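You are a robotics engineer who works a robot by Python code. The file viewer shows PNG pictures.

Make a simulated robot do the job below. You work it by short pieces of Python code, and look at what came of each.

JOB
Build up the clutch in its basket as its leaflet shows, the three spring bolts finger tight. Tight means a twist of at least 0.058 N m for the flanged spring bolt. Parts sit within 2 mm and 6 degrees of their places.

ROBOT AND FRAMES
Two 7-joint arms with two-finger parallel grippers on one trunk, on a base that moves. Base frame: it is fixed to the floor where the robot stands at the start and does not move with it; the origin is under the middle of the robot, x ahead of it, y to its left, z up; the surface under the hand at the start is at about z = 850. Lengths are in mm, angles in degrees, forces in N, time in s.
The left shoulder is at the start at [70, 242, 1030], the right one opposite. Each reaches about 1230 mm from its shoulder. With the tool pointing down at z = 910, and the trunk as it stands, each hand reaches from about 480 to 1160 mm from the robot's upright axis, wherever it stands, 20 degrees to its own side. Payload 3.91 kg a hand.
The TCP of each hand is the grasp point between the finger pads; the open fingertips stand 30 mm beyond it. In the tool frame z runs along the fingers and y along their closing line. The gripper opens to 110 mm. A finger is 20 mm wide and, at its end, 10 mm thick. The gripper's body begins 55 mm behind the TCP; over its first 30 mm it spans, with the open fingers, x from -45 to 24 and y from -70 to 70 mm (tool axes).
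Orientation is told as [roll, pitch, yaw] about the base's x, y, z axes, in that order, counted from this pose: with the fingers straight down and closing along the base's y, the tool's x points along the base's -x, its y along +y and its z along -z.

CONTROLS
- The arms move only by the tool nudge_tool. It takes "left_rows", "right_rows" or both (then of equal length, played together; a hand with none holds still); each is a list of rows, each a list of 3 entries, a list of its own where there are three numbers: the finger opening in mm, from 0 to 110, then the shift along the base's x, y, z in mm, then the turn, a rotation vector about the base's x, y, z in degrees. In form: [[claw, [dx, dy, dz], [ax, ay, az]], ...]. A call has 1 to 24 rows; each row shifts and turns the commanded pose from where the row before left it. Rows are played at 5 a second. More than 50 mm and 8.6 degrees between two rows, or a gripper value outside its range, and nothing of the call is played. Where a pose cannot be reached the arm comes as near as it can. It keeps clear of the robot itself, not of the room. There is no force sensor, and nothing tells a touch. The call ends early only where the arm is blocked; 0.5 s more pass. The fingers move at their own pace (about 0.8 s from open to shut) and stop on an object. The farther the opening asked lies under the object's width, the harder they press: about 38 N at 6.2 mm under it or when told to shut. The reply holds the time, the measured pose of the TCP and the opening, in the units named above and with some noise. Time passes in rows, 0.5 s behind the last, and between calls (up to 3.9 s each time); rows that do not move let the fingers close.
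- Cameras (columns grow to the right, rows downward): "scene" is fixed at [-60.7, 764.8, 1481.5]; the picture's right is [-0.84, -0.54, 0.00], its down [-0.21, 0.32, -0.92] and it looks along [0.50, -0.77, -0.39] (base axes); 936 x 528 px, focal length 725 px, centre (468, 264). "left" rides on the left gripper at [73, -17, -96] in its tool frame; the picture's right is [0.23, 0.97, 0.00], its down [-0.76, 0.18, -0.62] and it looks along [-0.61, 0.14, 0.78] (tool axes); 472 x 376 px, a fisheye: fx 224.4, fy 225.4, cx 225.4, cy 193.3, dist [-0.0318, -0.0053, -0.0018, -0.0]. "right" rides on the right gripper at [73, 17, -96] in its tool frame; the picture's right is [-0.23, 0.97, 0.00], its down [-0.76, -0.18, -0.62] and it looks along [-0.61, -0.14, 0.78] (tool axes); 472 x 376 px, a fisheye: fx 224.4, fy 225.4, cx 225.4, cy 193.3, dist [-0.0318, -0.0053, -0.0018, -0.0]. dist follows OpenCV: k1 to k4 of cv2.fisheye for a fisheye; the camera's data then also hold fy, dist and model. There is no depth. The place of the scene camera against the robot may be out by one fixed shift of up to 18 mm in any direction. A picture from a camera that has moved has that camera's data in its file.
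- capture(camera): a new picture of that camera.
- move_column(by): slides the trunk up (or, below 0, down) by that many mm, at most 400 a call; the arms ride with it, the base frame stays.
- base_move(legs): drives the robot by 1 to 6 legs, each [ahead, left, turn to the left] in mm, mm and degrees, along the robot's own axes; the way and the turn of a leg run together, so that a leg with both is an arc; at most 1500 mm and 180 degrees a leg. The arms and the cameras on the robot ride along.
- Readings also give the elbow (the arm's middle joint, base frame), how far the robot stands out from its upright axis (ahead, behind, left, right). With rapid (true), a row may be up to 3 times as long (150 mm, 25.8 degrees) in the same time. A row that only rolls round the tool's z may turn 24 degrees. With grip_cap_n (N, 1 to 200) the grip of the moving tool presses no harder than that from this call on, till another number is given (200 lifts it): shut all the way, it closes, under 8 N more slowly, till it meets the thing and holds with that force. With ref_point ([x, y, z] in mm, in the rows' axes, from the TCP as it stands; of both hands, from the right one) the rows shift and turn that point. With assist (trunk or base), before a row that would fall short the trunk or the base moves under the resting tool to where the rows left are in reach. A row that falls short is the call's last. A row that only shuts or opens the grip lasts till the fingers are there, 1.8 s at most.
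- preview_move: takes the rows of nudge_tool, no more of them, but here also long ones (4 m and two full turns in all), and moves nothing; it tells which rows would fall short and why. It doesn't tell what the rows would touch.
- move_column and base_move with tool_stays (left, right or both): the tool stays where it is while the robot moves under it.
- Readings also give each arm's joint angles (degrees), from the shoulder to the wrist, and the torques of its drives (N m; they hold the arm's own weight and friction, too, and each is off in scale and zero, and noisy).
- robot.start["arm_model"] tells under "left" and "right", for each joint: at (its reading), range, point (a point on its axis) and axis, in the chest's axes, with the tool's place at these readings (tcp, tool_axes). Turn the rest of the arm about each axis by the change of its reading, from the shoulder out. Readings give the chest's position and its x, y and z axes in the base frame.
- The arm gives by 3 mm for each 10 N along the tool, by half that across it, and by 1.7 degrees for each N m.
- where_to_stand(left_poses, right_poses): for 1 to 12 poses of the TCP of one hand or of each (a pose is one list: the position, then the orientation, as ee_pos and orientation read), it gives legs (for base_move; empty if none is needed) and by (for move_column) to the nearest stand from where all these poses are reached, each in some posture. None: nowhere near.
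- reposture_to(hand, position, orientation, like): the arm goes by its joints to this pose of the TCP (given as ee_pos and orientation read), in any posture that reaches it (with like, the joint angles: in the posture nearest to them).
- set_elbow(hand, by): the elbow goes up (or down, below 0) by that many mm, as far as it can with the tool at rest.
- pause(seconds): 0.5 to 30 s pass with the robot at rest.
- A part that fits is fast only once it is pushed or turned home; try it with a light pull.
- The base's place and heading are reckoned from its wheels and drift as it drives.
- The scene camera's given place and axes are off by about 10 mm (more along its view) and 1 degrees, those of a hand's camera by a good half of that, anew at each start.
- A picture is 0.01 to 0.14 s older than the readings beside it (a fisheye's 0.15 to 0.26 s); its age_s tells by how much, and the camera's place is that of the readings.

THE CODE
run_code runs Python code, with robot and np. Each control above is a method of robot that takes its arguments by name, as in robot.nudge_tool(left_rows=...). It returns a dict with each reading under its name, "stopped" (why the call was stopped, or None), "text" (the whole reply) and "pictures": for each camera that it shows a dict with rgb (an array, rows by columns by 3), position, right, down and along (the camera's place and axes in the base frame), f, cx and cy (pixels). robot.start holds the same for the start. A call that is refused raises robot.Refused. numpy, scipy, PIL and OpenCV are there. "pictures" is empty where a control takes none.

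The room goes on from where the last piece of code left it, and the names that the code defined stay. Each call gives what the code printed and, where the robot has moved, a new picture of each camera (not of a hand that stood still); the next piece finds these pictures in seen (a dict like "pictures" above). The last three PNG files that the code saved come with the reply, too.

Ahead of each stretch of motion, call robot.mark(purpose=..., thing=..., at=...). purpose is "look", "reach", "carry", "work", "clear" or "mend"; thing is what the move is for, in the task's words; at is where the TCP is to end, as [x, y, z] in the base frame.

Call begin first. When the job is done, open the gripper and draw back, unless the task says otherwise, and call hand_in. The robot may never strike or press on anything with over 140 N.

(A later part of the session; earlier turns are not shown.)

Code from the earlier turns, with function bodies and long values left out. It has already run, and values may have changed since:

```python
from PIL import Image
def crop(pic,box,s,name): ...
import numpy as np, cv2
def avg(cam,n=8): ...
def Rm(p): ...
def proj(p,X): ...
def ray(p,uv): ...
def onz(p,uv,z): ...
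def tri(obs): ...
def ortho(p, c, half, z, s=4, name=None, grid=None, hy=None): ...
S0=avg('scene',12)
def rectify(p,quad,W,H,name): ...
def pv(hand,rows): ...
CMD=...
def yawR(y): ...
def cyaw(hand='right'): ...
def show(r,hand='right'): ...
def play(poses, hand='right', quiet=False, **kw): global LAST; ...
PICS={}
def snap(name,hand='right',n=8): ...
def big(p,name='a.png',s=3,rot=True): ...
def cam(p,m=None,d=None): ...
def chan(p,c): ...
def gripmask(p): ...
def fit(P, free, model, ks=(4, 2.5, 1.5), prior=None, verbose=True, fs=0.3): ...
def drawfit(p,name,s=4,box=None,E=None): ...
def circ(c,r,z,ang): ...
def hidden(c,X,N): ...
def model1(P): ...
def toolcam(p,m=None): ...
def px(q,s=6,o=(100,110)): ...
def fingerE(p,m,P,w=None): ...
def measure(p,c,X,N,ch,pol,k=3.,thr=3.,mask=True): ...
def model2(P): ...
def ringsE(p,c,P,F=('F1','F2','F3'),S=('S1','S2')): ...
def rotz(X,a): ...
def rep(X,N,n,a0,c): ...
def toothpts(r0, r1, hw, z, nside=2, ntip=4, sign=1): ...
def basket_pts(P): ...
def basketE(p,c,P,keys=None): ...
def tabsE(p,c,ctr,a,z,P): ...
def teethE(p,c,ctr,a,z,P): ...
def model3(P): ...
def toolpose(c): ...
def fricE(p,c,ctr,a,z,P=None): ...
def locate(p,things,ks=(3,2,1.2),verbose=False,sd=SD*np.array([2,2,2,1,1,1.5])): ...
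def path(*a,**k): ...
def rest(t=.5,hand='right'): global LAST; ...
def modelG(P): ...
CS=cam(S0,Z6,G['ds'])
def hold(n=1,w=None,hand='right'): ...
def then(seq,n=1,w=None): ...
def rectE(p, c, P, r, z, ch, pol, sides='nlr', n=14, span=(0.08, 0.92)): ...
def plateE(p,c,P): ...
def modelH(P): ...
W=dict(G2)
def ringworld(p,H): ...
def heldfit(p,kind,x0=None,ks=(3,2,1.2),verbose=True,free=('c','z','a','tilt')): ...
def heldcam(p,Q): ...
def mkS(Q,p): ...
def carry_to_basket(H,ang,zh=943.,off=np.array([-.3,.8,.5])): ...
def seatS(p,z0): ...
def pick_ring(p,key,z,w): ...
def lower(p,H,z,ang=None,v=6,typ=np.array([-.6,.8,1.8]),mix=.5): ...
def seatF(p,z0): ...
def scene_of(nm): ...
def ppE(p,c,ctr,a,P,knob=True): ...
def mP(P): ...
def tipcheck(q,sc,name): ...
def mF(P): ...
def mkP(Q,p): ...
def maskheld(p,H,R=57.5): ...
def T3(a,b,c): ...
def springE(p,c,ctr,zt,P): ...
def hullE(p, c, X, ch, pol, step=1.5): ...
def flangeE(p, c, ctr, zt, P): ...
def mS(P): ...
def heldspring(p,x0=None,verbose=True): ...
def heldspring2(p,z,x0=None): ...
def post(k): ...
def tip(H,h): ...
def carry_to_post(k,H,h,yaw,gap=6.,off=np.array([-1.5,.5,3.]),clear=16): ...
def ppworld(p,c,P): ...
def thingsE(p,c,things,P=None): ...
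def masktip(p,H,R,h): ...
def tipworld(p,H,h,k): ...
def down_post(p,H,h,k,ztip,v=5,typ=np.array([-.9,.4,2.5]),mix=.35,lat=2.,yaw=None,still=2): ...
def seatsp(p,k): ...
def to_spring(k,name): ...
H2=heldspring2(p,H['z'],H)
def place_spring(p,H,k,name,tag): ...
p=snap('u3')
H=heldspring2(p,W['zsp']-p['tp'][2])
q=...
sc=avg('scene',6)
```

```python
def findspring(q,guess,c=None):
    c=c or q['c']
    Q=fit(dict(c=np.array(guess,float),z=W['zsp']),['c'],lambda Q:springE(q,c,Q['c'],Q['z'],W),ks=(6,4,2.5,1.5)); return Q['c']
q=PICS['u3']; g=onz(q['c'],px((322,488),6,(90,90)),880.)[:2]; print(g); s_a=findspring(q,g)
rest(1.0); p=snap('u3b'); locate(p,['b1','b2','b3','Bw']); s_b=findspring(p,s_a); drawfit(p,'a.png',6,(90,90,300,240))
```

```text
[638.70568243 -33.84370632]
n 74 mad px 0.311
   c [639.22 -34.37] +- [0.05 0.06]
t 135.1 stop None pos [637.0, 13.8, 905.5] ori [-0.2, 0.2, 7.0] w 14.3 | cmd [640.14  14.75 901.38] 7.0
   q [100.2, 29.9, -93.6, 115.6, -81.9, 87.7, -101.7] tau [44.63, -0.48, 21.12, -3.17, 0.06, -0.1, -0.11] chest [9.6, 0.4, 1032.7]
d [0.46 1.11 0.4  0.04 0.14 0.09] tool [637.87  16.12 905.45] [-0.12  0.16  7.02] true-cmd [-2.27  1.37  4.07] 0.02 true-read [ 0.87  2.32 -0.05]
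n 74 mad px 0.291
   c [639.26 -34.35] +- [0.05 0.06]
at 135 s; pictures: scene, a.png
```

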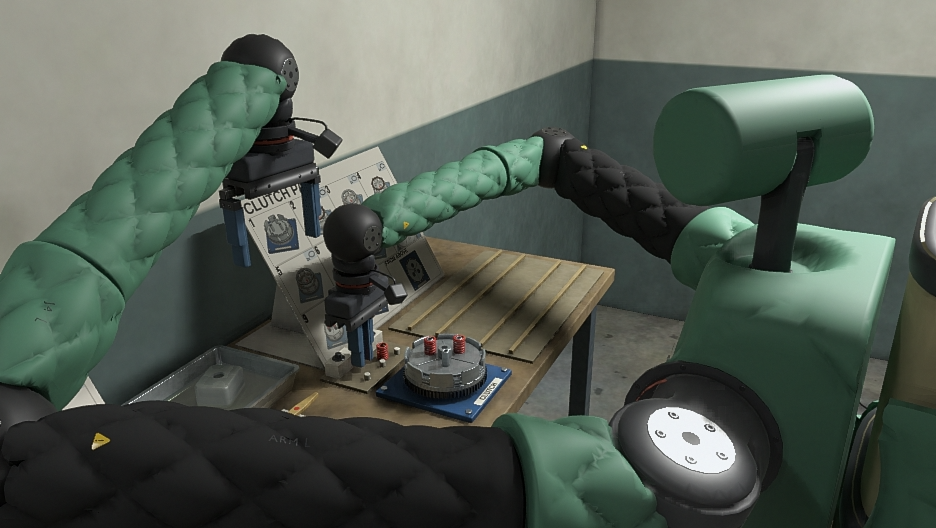

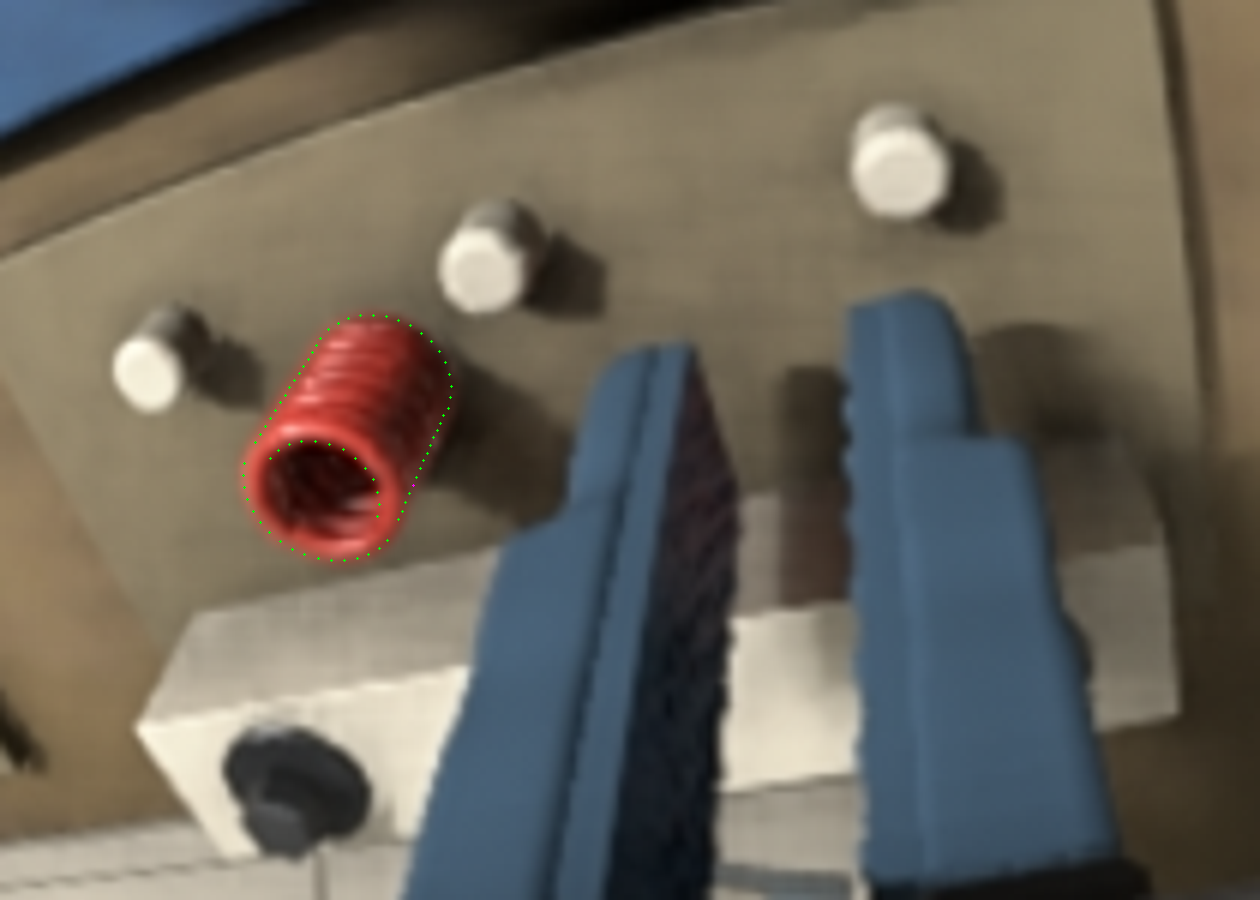

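```python
W['sp3']=s_b.copy(); c0=CMD['right']['p'].copy(); S=W['sp3']
robot.mark(purpose='mend',thing='third spring',at=[639,-34,905])
r=play(then(path([[c0[0],c0[1],921],[S[0]+1.6,S[1]-.6,921],[S[0]+1.6,S[1]-.6,915.5]],w=30,rad=10,v=22,wr=(0,.5)),2))
p=snap('q3b'); locate(p,['b1','b2','b3','Bw','sp3'],verbose=True); drawfit(p,'a.png',5,(100,0,340,250)); s_c=findspring(p,S)
```

```text
t 136.7 stop None pos [638.3, -35.4, 917.3] ori [-0.3, 0.2, 7.0] w 29.7 | cmd [640.86 -34.95 915.5 ] 7.0
   q [101.7, 35.3, -93.3, 117.8, -80.4, 88.9, -104.9] tau [44.6, -3.31, 21.57, -2.94, 0.3, -0.07, 0.11] chest [10.5, 0.2, 1028.0]
n 150 mad px 0.324
   d [0.59 0.64 1.04 0.2  0.12 0.16] +- [0.17 0.21 0.21 0.1  0.09 0.03]
d [0.59 0.64 1.04 0.2  0.12 0.16] tool [638.8  -33.69 919.77] [-0.1   0.17  7.15] true-cmd [-2.06  1.26  4.27] 0.15 true-read [0.5  1.71 2.47]
n 64 mad px 0.247
   c [639.26 -34.48] +- [0.05 0.04]
at 137 s; pictures: scene, right, a.png
```

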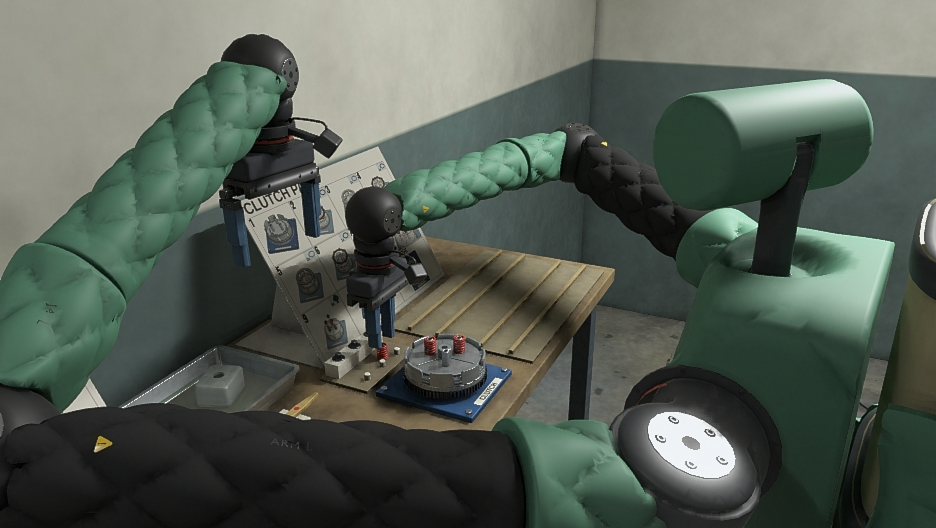

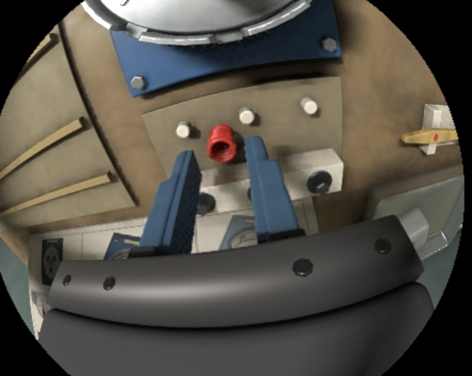

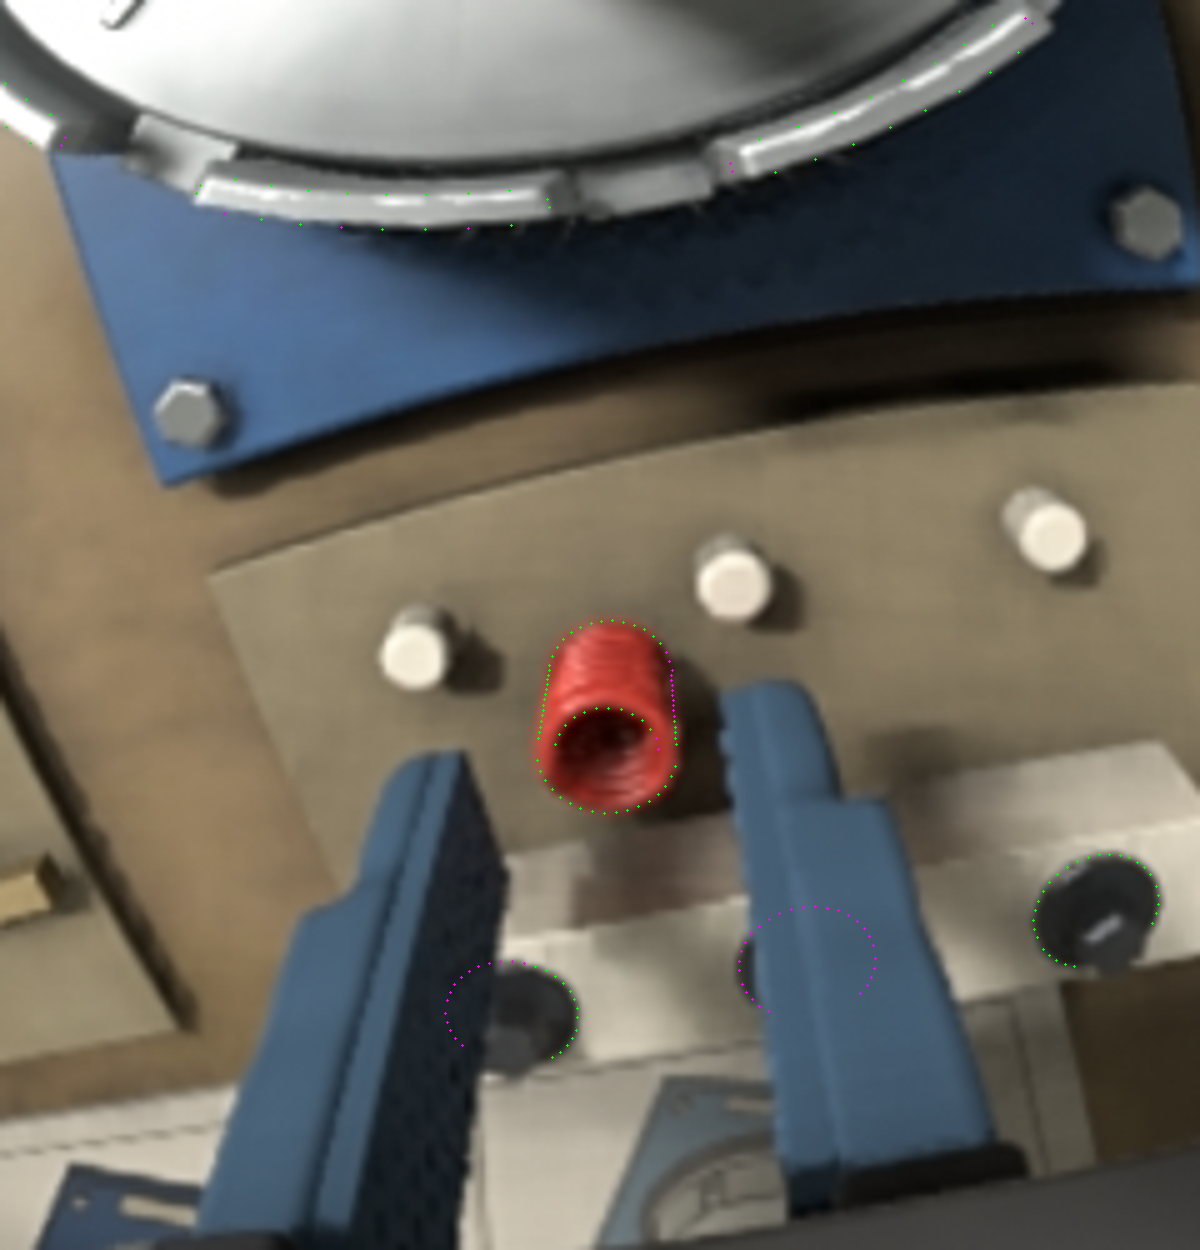

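```python
W['sp3']=s_c.copy()
robot.mark(purpose='reach',thing='third spring',at=[639,-34,905])
r=pick_ring(p,'sp3',905.,14.)
p=snap('u3c'); locate(p,['b1','b2','b3','Bw'])
p['gm']=cv2.erode(gripmask(p),np.ones((5,5),np.uint8)); H=heldspring2(p,W['zsp']-p['tp'][2]); print(H['z']); drawfit(p,'a.png',10,(170,100,280,200))
assert 16.3<p['w']<19 and np.abs(H['tilt']).max()<2
robot.mark(purpose='carry',thing='third spring',at=[494,-10,951])
r=carry_to_post('B',H,25.7,7.,off=np.array([-1.5,.6,1.6]))
p=snap('v3'); p['gm']=cv2.erode(gripmask(p),np.ones((5,5),np.uint8)); H2=heldspring2(p,H['z'],H)
masktip(p,H,9.3,26); locate(p,['Pl','Bw','Bp','PP']); drawfit(p,'b.png',5,(100,0,340,250)); tipworld(p,H,25.7,'B'); tipworld(p,H2,25.7,'B')
```

```text
t 138.5 stop None pos [638.9, -35.5, 902.4] ori [-0.1, -0.2, 7.1] w 17.1 | cmd [641.32 -35.73 900.73] 7.0
   q [100.7, 35.4, -93.7, 118.1, -81.9, 88.0, -104.7] tau [42.16, -1.95, 20.85, -2.27, -0.07, -0.42, -0.01] chest [10.5, 0.1, 1028.1]
d [ 0.6  -0.04  0.86  0.    0.03  0.07] tool [638.48 -35.34 904.78] [-0.08 -0.07  7.08] true-cmd [-2.84  0.4   4.05] 0.08 true-read [-0.42  0.16  2.38]
n 41 mad px 0.174
   c [ 0.89 -0.26] +- [0.04 0.06]
   tilt [-0.56  0.19] +- [0.2  0.13]
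-23.77113735141188
t 141.5 stop None pos [492.9, -11.0, 982.4] ori [-0.1, -0.2, 7.1] w 17.1 | cmd [494.14  -9.77 978.85] 7.0
   q [107.3, 33.6, -87.6, 131.8, -72.0, 89.4, -88.6] tau [37.9, -2.89, 18.85, -3.82, 0.15, -0.31, 0.01] chest [9.0, -0.1, 1031.5]
n 38 mad px 0.15
   c [ 0.91 -0.35] +- [0.03 0.06]
   tilt [-0.55  0.24] +- [0.18 0.12]
d [ 0.57  0.56 -0.36  0.03  0.18  0.  ] tool [493.06 -10.53 981.63] [-0.16  0.06  6.98] true-cmd [-1.08 -0.76  2.78] -0.02 true-read [ 0.16  0.47 -0.77]
tip [493.89 -11.09 932.16] err [ 0.38 -1.51]
tip [493.9  -11.17 932.16] err [ 0.39 -1.59]
at 141 s; pictures: scene, right, a.png, b.png
```

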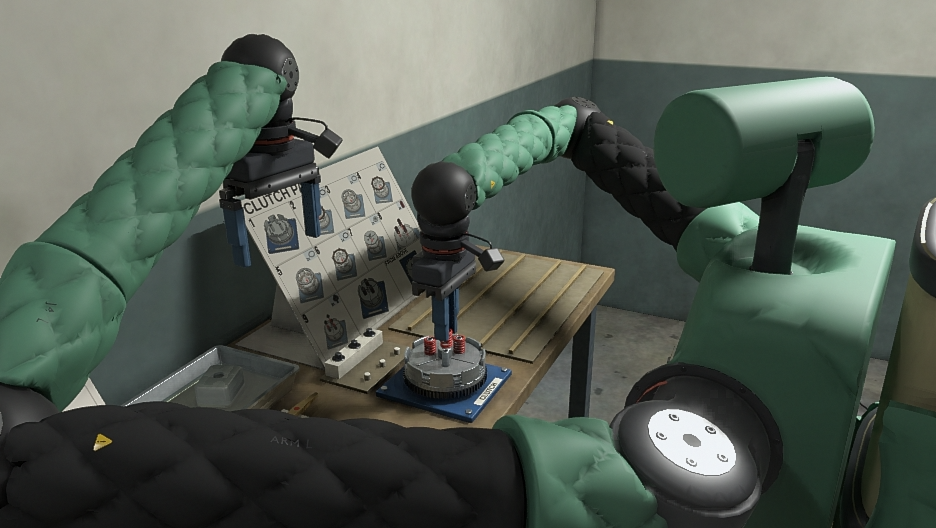

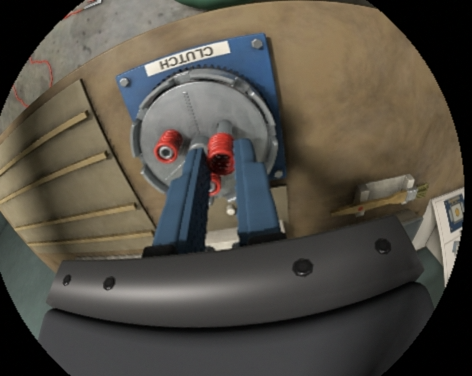

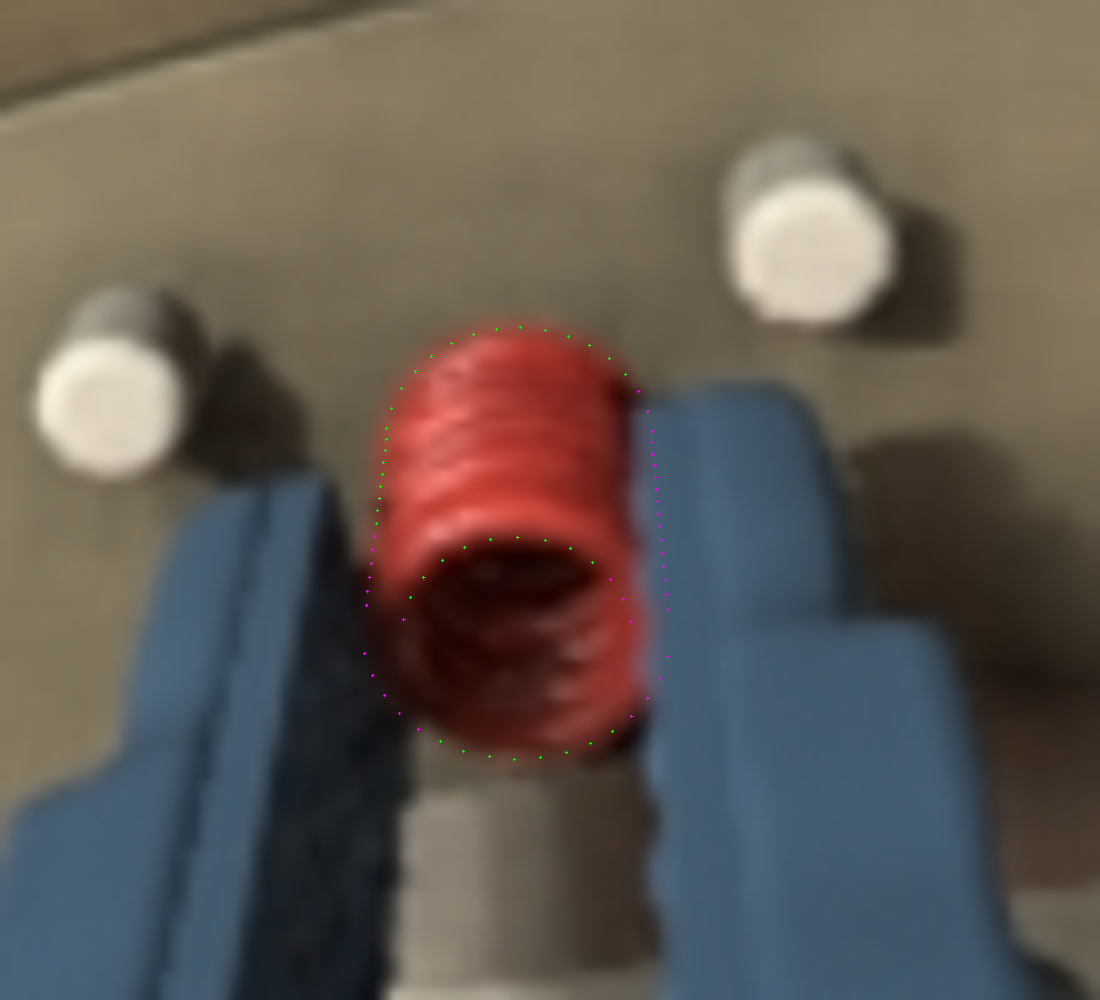

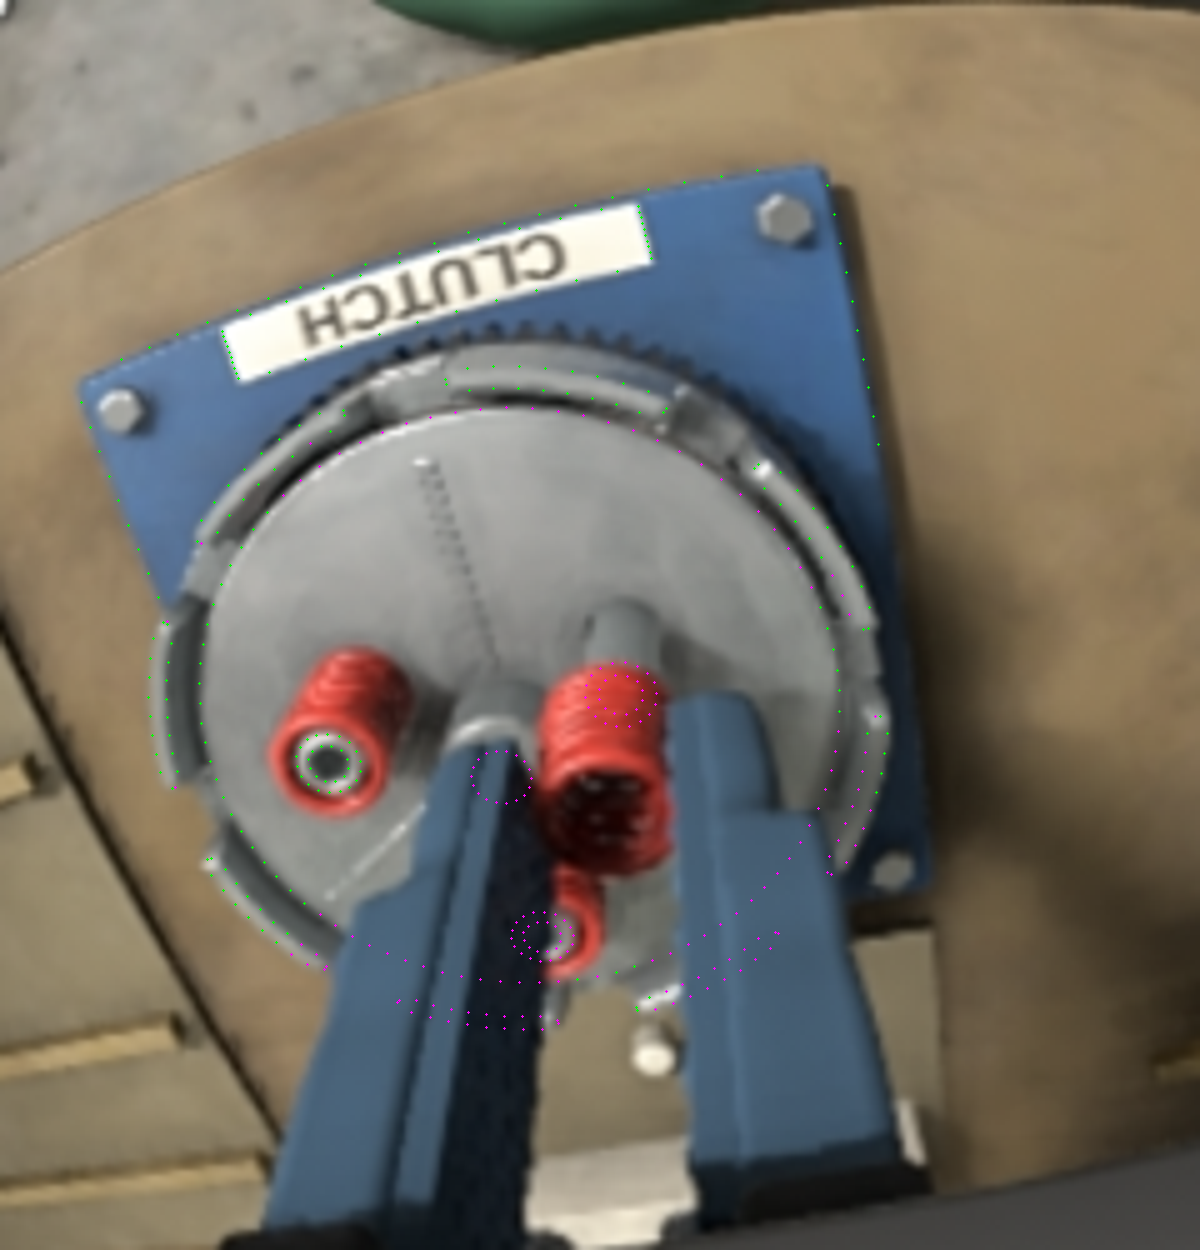

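```python
p=place_spring(p,H2,'B','third spring','3')
```

```text
tip [493.9  -11.17 932.16] err [ 0.39 -1.59]
t 142.7 stop None pos [492.6, -7.9, 968.4] ori [-0.2, -0.3, 7.1] w 17.1 | cmd [493.68  -8.59 965.78] 7.0
   q [106.6, 33.2, -88.8, 132.3, -73.6, 88.5, -88.0] tau [36.73, -2.19, 18.13, -3.27, 0.36, -0.41, 0.11] chest [9.8, 0.9, 1031.9]
n 39 mad px 0.157
   c [ 0.9  -0.31] +- [0.03 0.06]
   tilt [-0.55 -0.06] +- [0.19 0.12]
d [ 0.19 -0.38 -0.25 -0.11  0.34  0.09] tool [491.94  -8.46 968.35] [-0.22 -0.07  7.04] true-cmd [-1.75  0.13  2.57] 0.04 true-read [-0.66 -0.56 -0.05]
tip [493.01  -9.08 918.89] err [-0.49  0.51]
t 144.4 stop None pos [492.2, -10.0, 950.6] ori [-0.2, -0.2, 7.1] w 28.0 | cmd [494.03  -8.94 947.9 ] 7.0
   q [105.2, 33.2, -89.8, 132.8, -75.5, 87.9, -87.7] tau [38.21, -1.39, 18.24, -4.09, 0.43, -0.15, -0.03] chest [9.7, 1.0, 1032.0]
d [0.44 0.68 0.84 0.02 0.02 0.06] tool [491.72  -8.29 950.55] [-0.22 -0.11  7.12] true-cmd [-2.31  0.65  2.65] 0.12 true-read [-0.48  1.71 -0.05]
n 65 mad px 0.18
   c [492.93  -9.41] +- [0.12 0.03]
   z 925.96 +- [0.21]
err [-0.57632871  0.17330331]
at 144 s; pictures: scene, right, a.png, b.png
```

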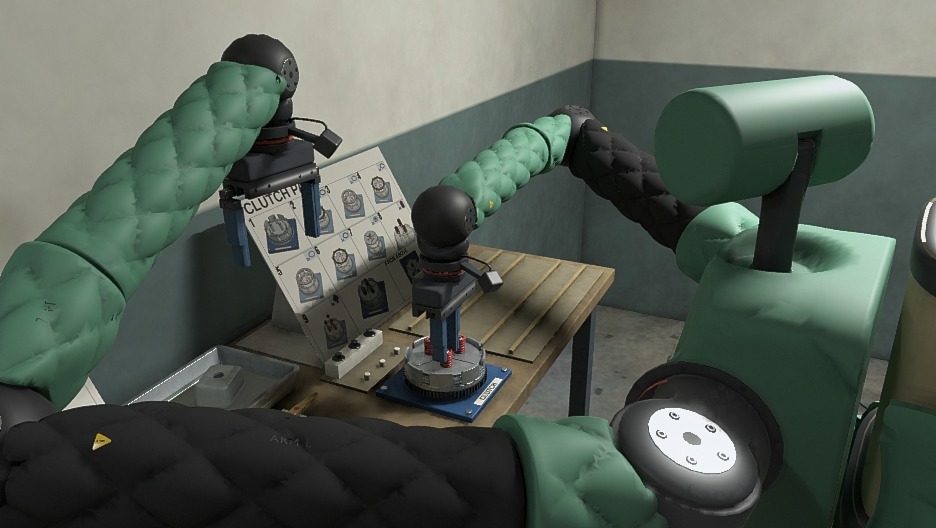

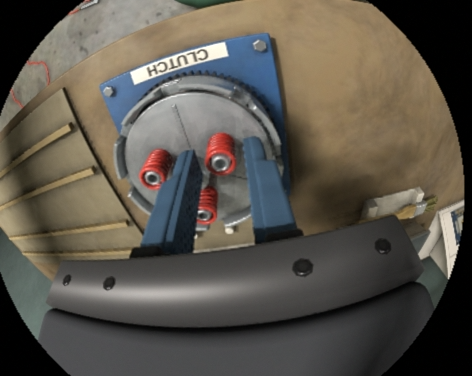

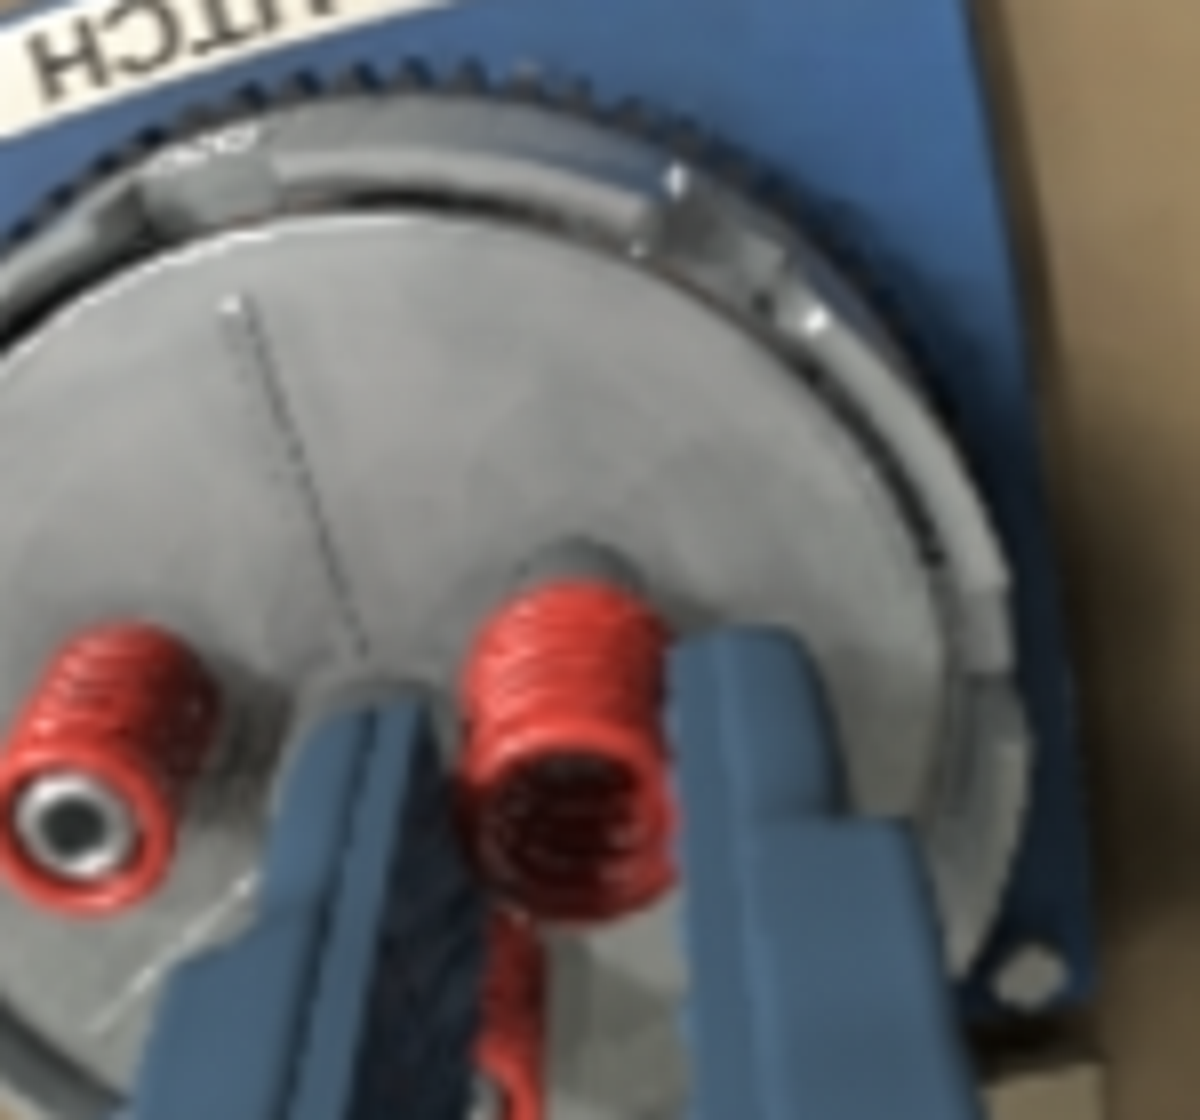

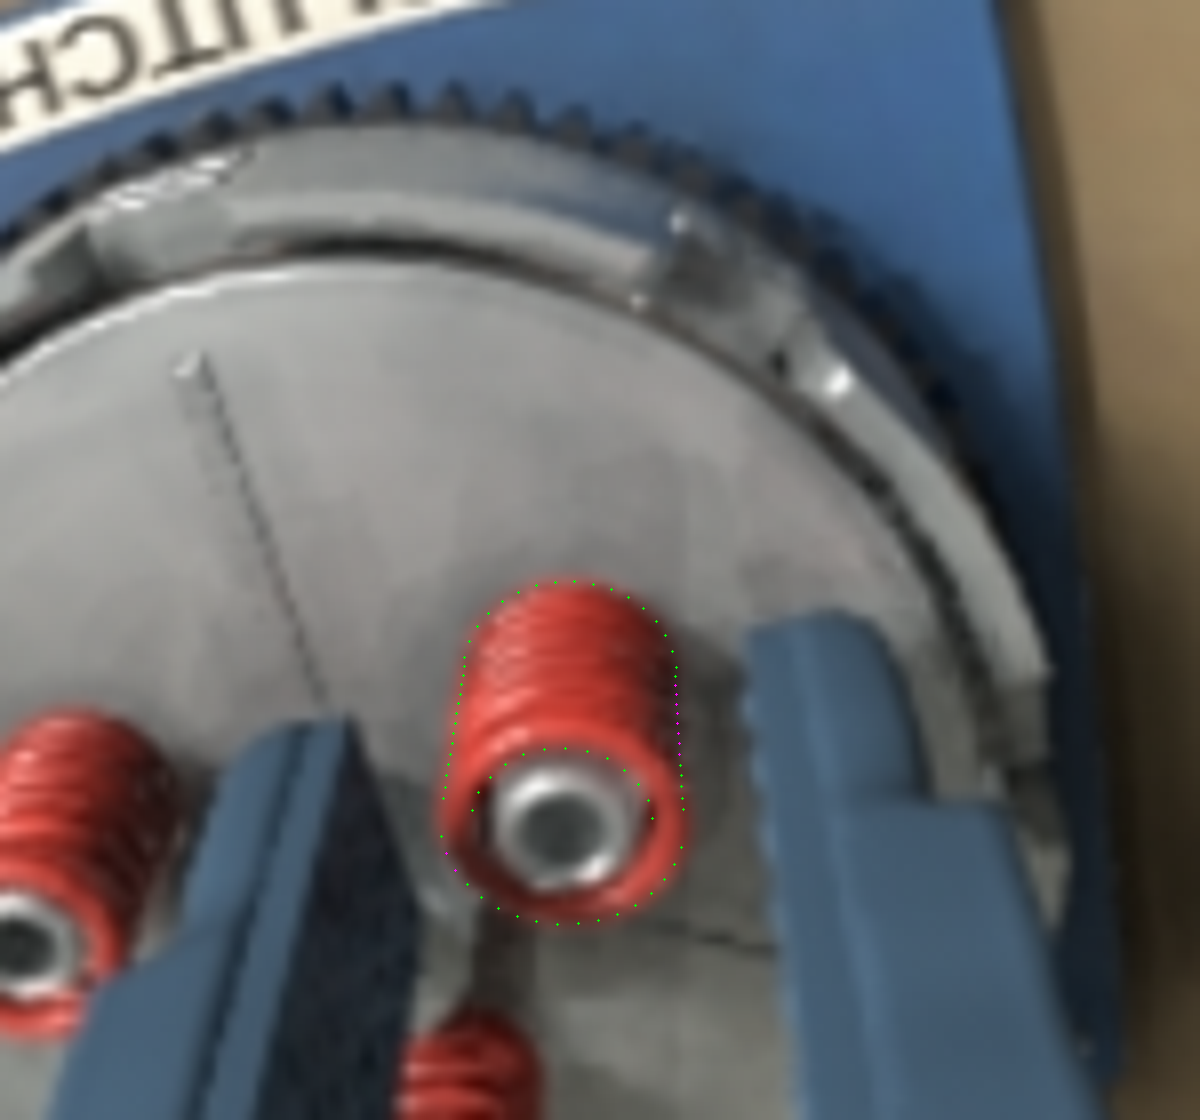

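```python
W.update(pg=np.array([[629.6,-60.8],[624.1,-15.7],[618.3,29.]]).ravel(),zpg=np.array(863.8),rpg=np.array(4.7),blk=np.array([671.9,-75.5,7.,130.,26.]),zblk=np.array(878.))
def pegE(p,c,P):
    E=[]
    for q in P['pg'].reshape(3,2):
        d=c['position'][:2]-q; a0=np.degrees(np.arctan2(d[1],d[0])); X,N=circ(q,P['rpg'],P['zpg'],a0+180+np.linspace(-100,100,15)); E.append((p,c,X,N,'gray',-1))
    return E
def blockE(p,c,P):
    x,y,a,L,D=P['blk']; t=np.linspace(.04,.96,24); s=np.linspace(.1,.9,6)
    X=[[0,L*u,0] for u in t]+[[D,L*u,0] for u in t]+[[D*u,0,0] for u in s]+[[D*u,L,0] for u in s]; N=[[-1,0,0.]]*24+[[1,0,0.]]*24+[[0,-1,0.]]*6+[[0,1,0.]]*6
    X,N=rep(np.array(X,float),np.array(N),1,a,(x,y)); X[:,2]=P['zblk']; return [(p,c,X,N,'gray',-1)]
def hexpts(ctr,a,zt,P,n=4):
    X=np.array([[P['af'],u*P['af']*.577,zt] for u in np.linspace(-.7,.7,n)]); return rep(X,np.tile([1.,0,0],(n,1)),6,a,ctr)
_thingsE5=thingsE
def thingsE(p,c,things,P=None):
    P=P or W; return _thingsE5(p,c,[k for k in things if k not in('pegs','K')],P)+(pegE(p,c,P) if 'pegs' in things else [])+(blockE(p,c,P) if 'K' in things else [])
print(onz(PICS['q1']['c'],px((205,850),7,(190,100)),878.),onz(PICS['q1']['c'],px((147,692),7,(190,100)),878.),onz(PICS['q1']['c'],px((1245,500),7,(190,100)),878.))
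VV={'q1':['pegs','K','b1','b2','b3'],'q2':['pegs','K','b2','b3'],'q3b':['pegs','K','b1','b3'],'u3b':['pegs','K','b1'],'s1':['K','b1','b2','b3']}
def mK(P): return sum([thingsE(PICS[n],PICS[n]['c'],t,P) for n,t in VV.items()],[])+thingsE(S0,CS,['K','b1','b2','b3'],P)
Q=fit(W,['pg','zpg','rpg','blk','zblk','b1','b2','b3','zhd'],mK,ks=(3,2,1.5))
for k in('pg','zpg','rpg','blk','zblk','b1','b2','b3','zhd'): W[k]=Q[k]
drawfit(PICS['q1'],'a.png',7,(190,100,380,240))
ims=[]
for n,b in (('q1','b1'),('s1','b1'),('u3b','b1'),('q1','b3'),('q2','b3'),('s1','b2')):
    im=ortho(PICS[n]['c'],W[b],14,W['zhd'],s=14); im=np.clip((im/255.)**.5*330,0,255).astype(np.uint8); ims.append(im)
Image.fromarray(np.vstack([np.hstack(ims[:3]),np.hstack(ims[3:])])).save('b.png')
```

```text
[697.53452259 -71.95244582 878.        ] [672.07155221 -75.3190684  878.        ] [656.26098748  54.12861854 878.        ]
n 678 mad px 0.225
   pg [629.44 -60.7  624.05 -15.92 618.49  29.06] +- [0.06 0.06 0.06 0.04 0.05 0.04]
   zpg 863.94 +- [0.12]
   rpg 4.69 +- [0.03]
   blk [672.06 -75.76   7.   131.04  26.9 ] +- [0.09 0.06 0.04 0.09 0.07]
   zblk 878.15 +- [0.07]
   b1 [682.75 -54.12] +- [0.05 0.04]
   b2 [677.25  -9.11] +- [0.06 0.05]
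   b3 [671.64  35.95] +- [0.05 0.04]
   zhd 887.45 +- [0.04]
at 144 s; pictures: a.png, b.png
```

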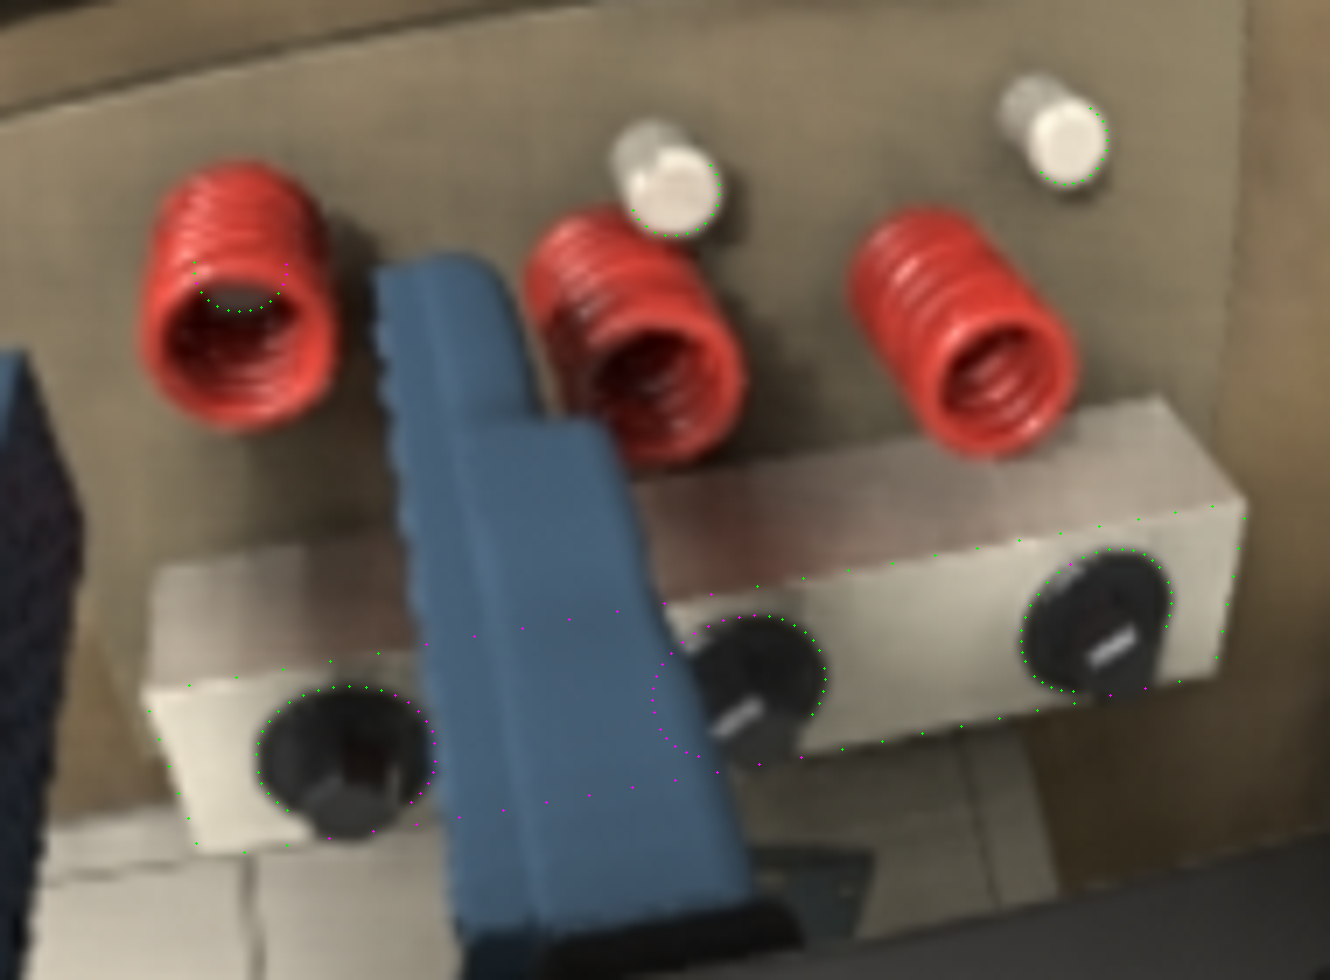

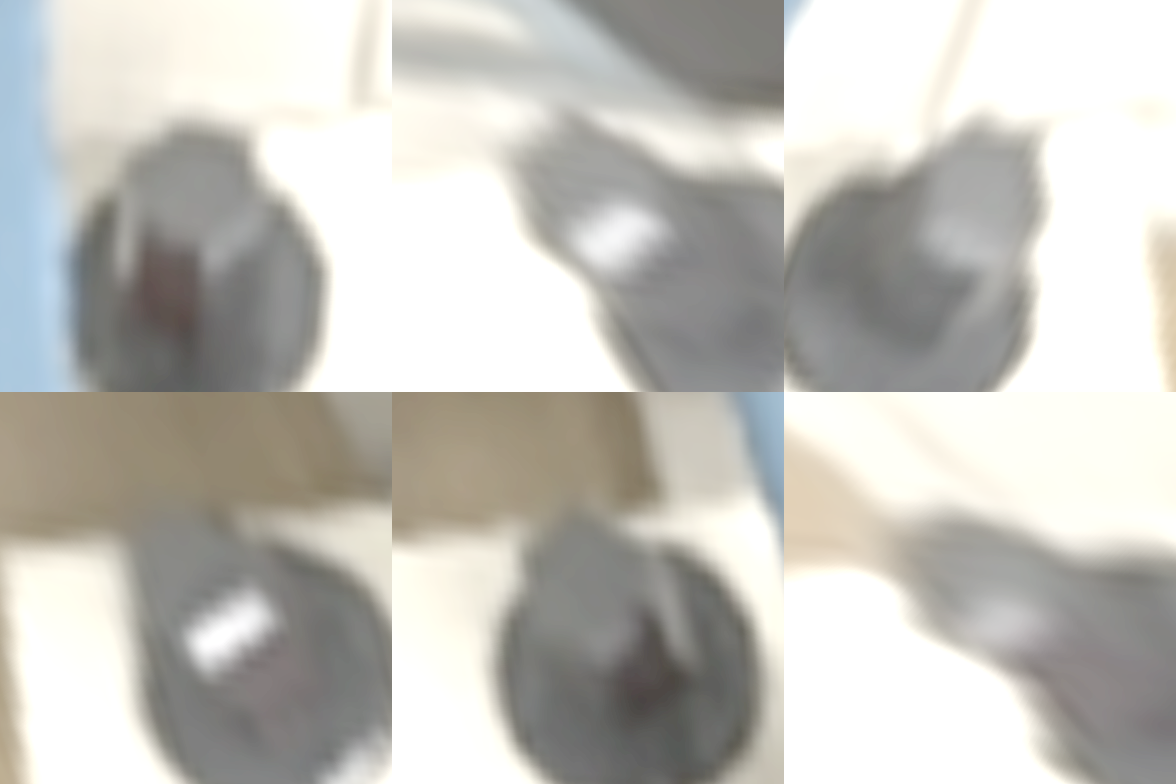

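```python
for k in('ab1','ab2','ab3'): W[k]=np.array(37.)
def to_bolt(k,name,zc=978):
    c0=CMD['right']['p'].copy(); S=W[k]
    robot.mark(purpose='reach',thing=name,at=[float(S[0]),float(S[1]),913])
    return play(then(path([[c0[0],c0[1],zc],[S[0]+2.,S[1]-.5,962],[S[0]+2.,S[1]-.5,922]],yaw=7,w=20,rad=18,v=30,yr=(.2,.9),wr=(.3,.7)),2))
r=to_bolt('b1','first spring bolt')
p=snap('m1'); locate(p,['pegs','K','b1','b2','b3'],verbose=True); drawfit(p,'a.png',5,(100,0,340,250))
def hexview(p,ctr,z,name,c=None):
    im=ortho(c or p['c'],ctr,14,z,s=25); im=np.clip((im/255.)**.6*400,0,255).astype(np.uint8); Image.fromarray(im).save(name)
hexview(p,W['b1'],W['zhd'],'b.png')
```

```text
t 147.1 stop None pos [683.1, -54.3, 926.3] ori [-0.2, 0.1, 7.1] w 20.1 | cmd [684.75 -54.62 922.  ] 7.0
   q [101.0, 36.1, -92.7, 112.8, -80.9, 90.1, -110.6] tau [43.96, -0.82, 22.18, -0.95, 0.21, -0.25, 0.19] chest [8.9, 1.8, 1029.7]
n 173 mad px 0.272
   d [ 0.87  0.83  0.96 -0.05 -0.03  0.04] +- [0.22 0.24 0.13 0.08 0.08 0.04]
d [ 0.87  0.83  0.96 -0.05 -0.03  0.04] tool [682.72 -53.9  927.29] [-0.25  0.03  7.13] true-cmd [-2.03  0.71  5.29] 0.13 true-read [-0.38  0.4   0.99]
at 147 s; pictures: scene, right, a.png, b.png
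```

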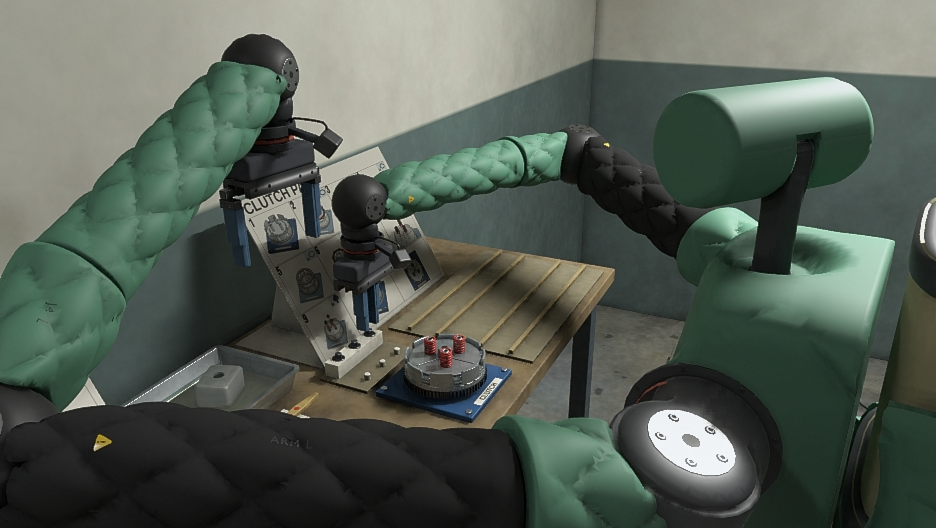

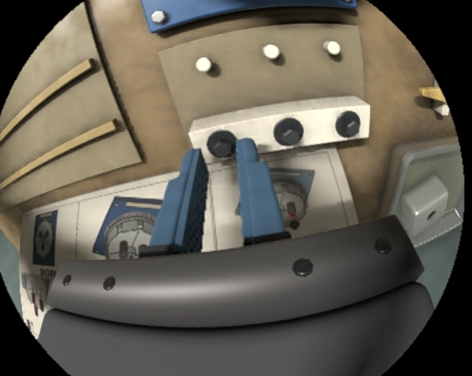

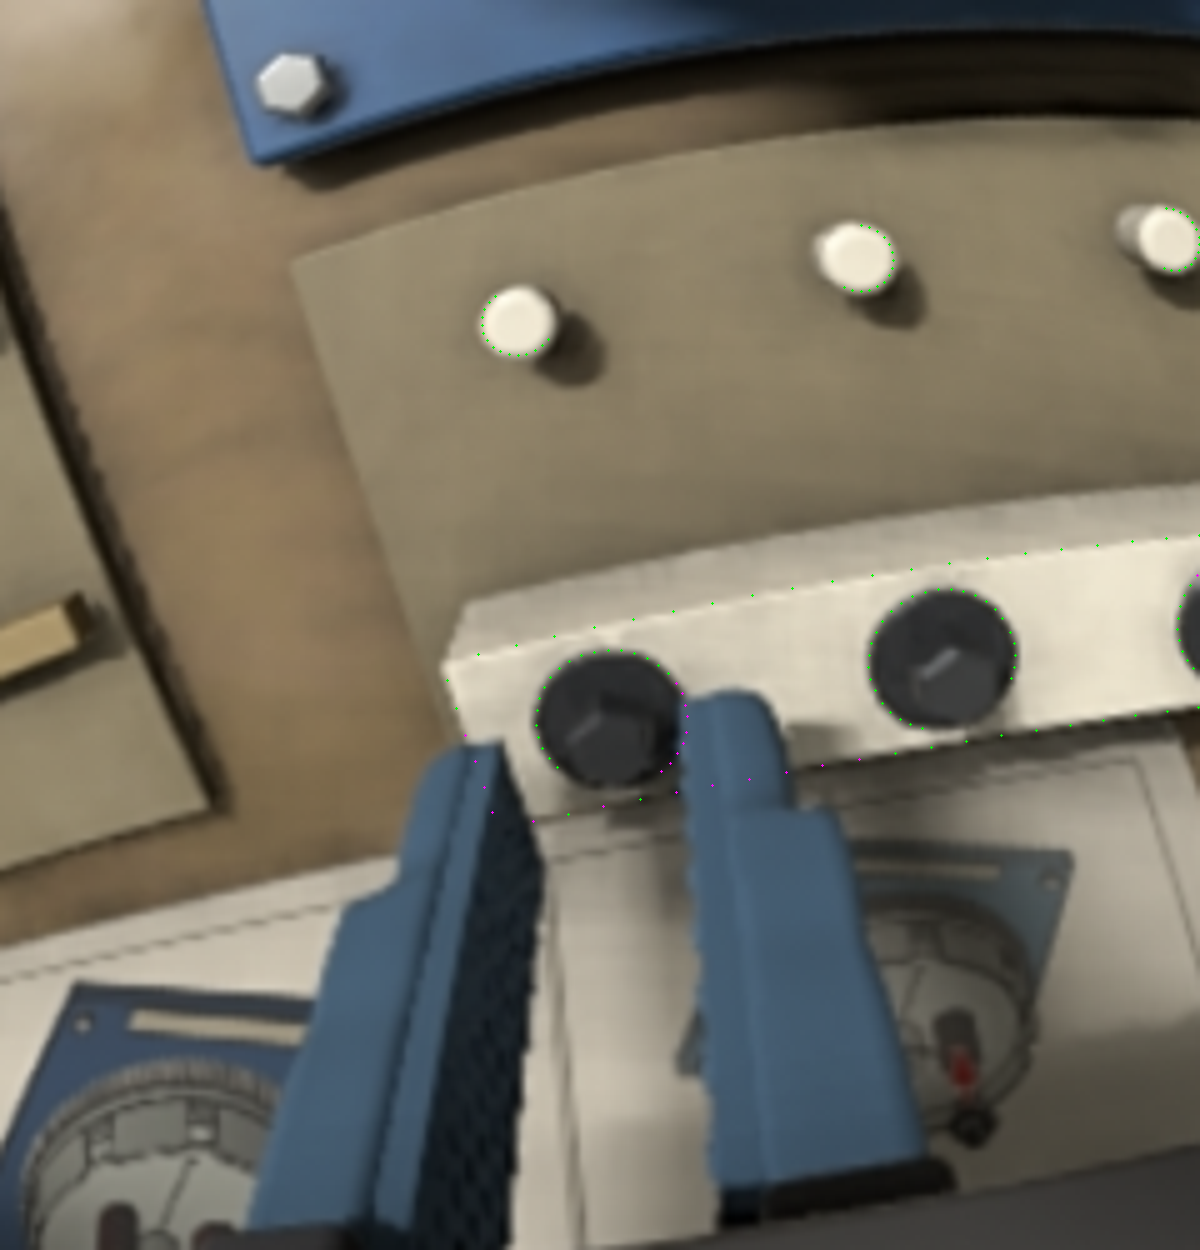

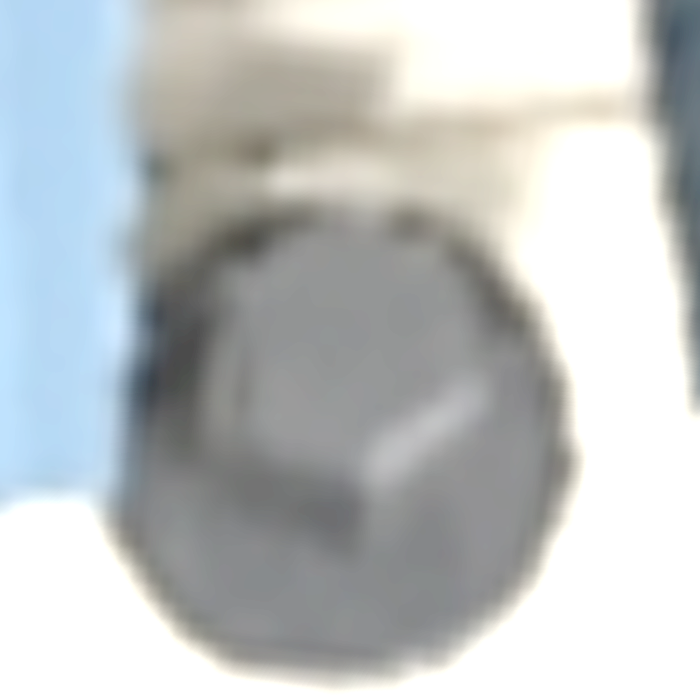

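```python
AX=np.array([1.0,-.3])
def pick_bolt(p,k,w=5.):
    W['tmp']=W[k]-rotz(np.r_[AX,0],7.)[:2]
    return pick_ring(p,'tmp',913.2,w)
r=pick_bolt(p,'b1')
p=snap('n1'); locate(p,['pegs','K','b2','b3'],verbose=True)
def heldbolt(p,z,x0=None,free=('c',),verbose=True):
    p.pop('gm',None); p['gm']=cv2.erode(gripmask(p),np.ones((5,5),np.uint8))
    x0=dict(x0 or dict(c=AX.copy(),tilt=[0,0])); x0['z']=z
    def mk(Q):
        c=heldcam(p,Q); d=c['position'][:2]; a0=np.degrees(np.arctan2(d[1],d[0]))
        X,N=circ((0,0),W['rfl'],-W['hhd']-W['tfl'],a0+np.linspace(-85,85,40)); X2,N2=circ((0,0),W['rfl'],-W['hhd'],a0+180+np.linspace(-60,60,20))
        return [(p,c,X,N,'gray',1),(p,c,X2,N2,'gray',1)]
    return fit(x0,list(free),mk,ks=(3,2,1.2),verbose=verbose)
H=heldbolt(p,W['zhd']-p['tp'][2]); print(H['z']); drawfit(p,'a.png',12,(175,110,265,190))
```

```text
t 148.8 stop None pos [681.1, -55.6, 912.3] ori [-0.2, 0.2, 7.1] w 10.2 | cmd [683.75 -54.66 907.91] 7.0
   q [100.8, 36.2, -93.8, 113.1, -81.4, 89.0, -110.5] tau [41.14, -0.96, 19.39, -1.37, 0.06, -0.29, 0.1] chest [9.6, 2.0, 1028.2]
n 154 mad px 0.339
   d [-1.3   0.59 -0.25 -0.16 -0.02 -0.03] +- [0.25 0.36 0.18 0.14 0.1  0.06]
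d [-1.3   0.59 -0.25 -0.16 -0.02 -0.03] tool [681.94 -54.38 913.49] [-0.34 -0.03  7.03] true-cmd [-1.81  0.28  5.59] 0.03 true-read [0.84 1.22 1.19]
n 16 mad px 0.202
   c [ 0.24 -0.05] +- [0.05 0.16]
-26.03868867799531
at 149 s; pictures: scene, right, a.png
```

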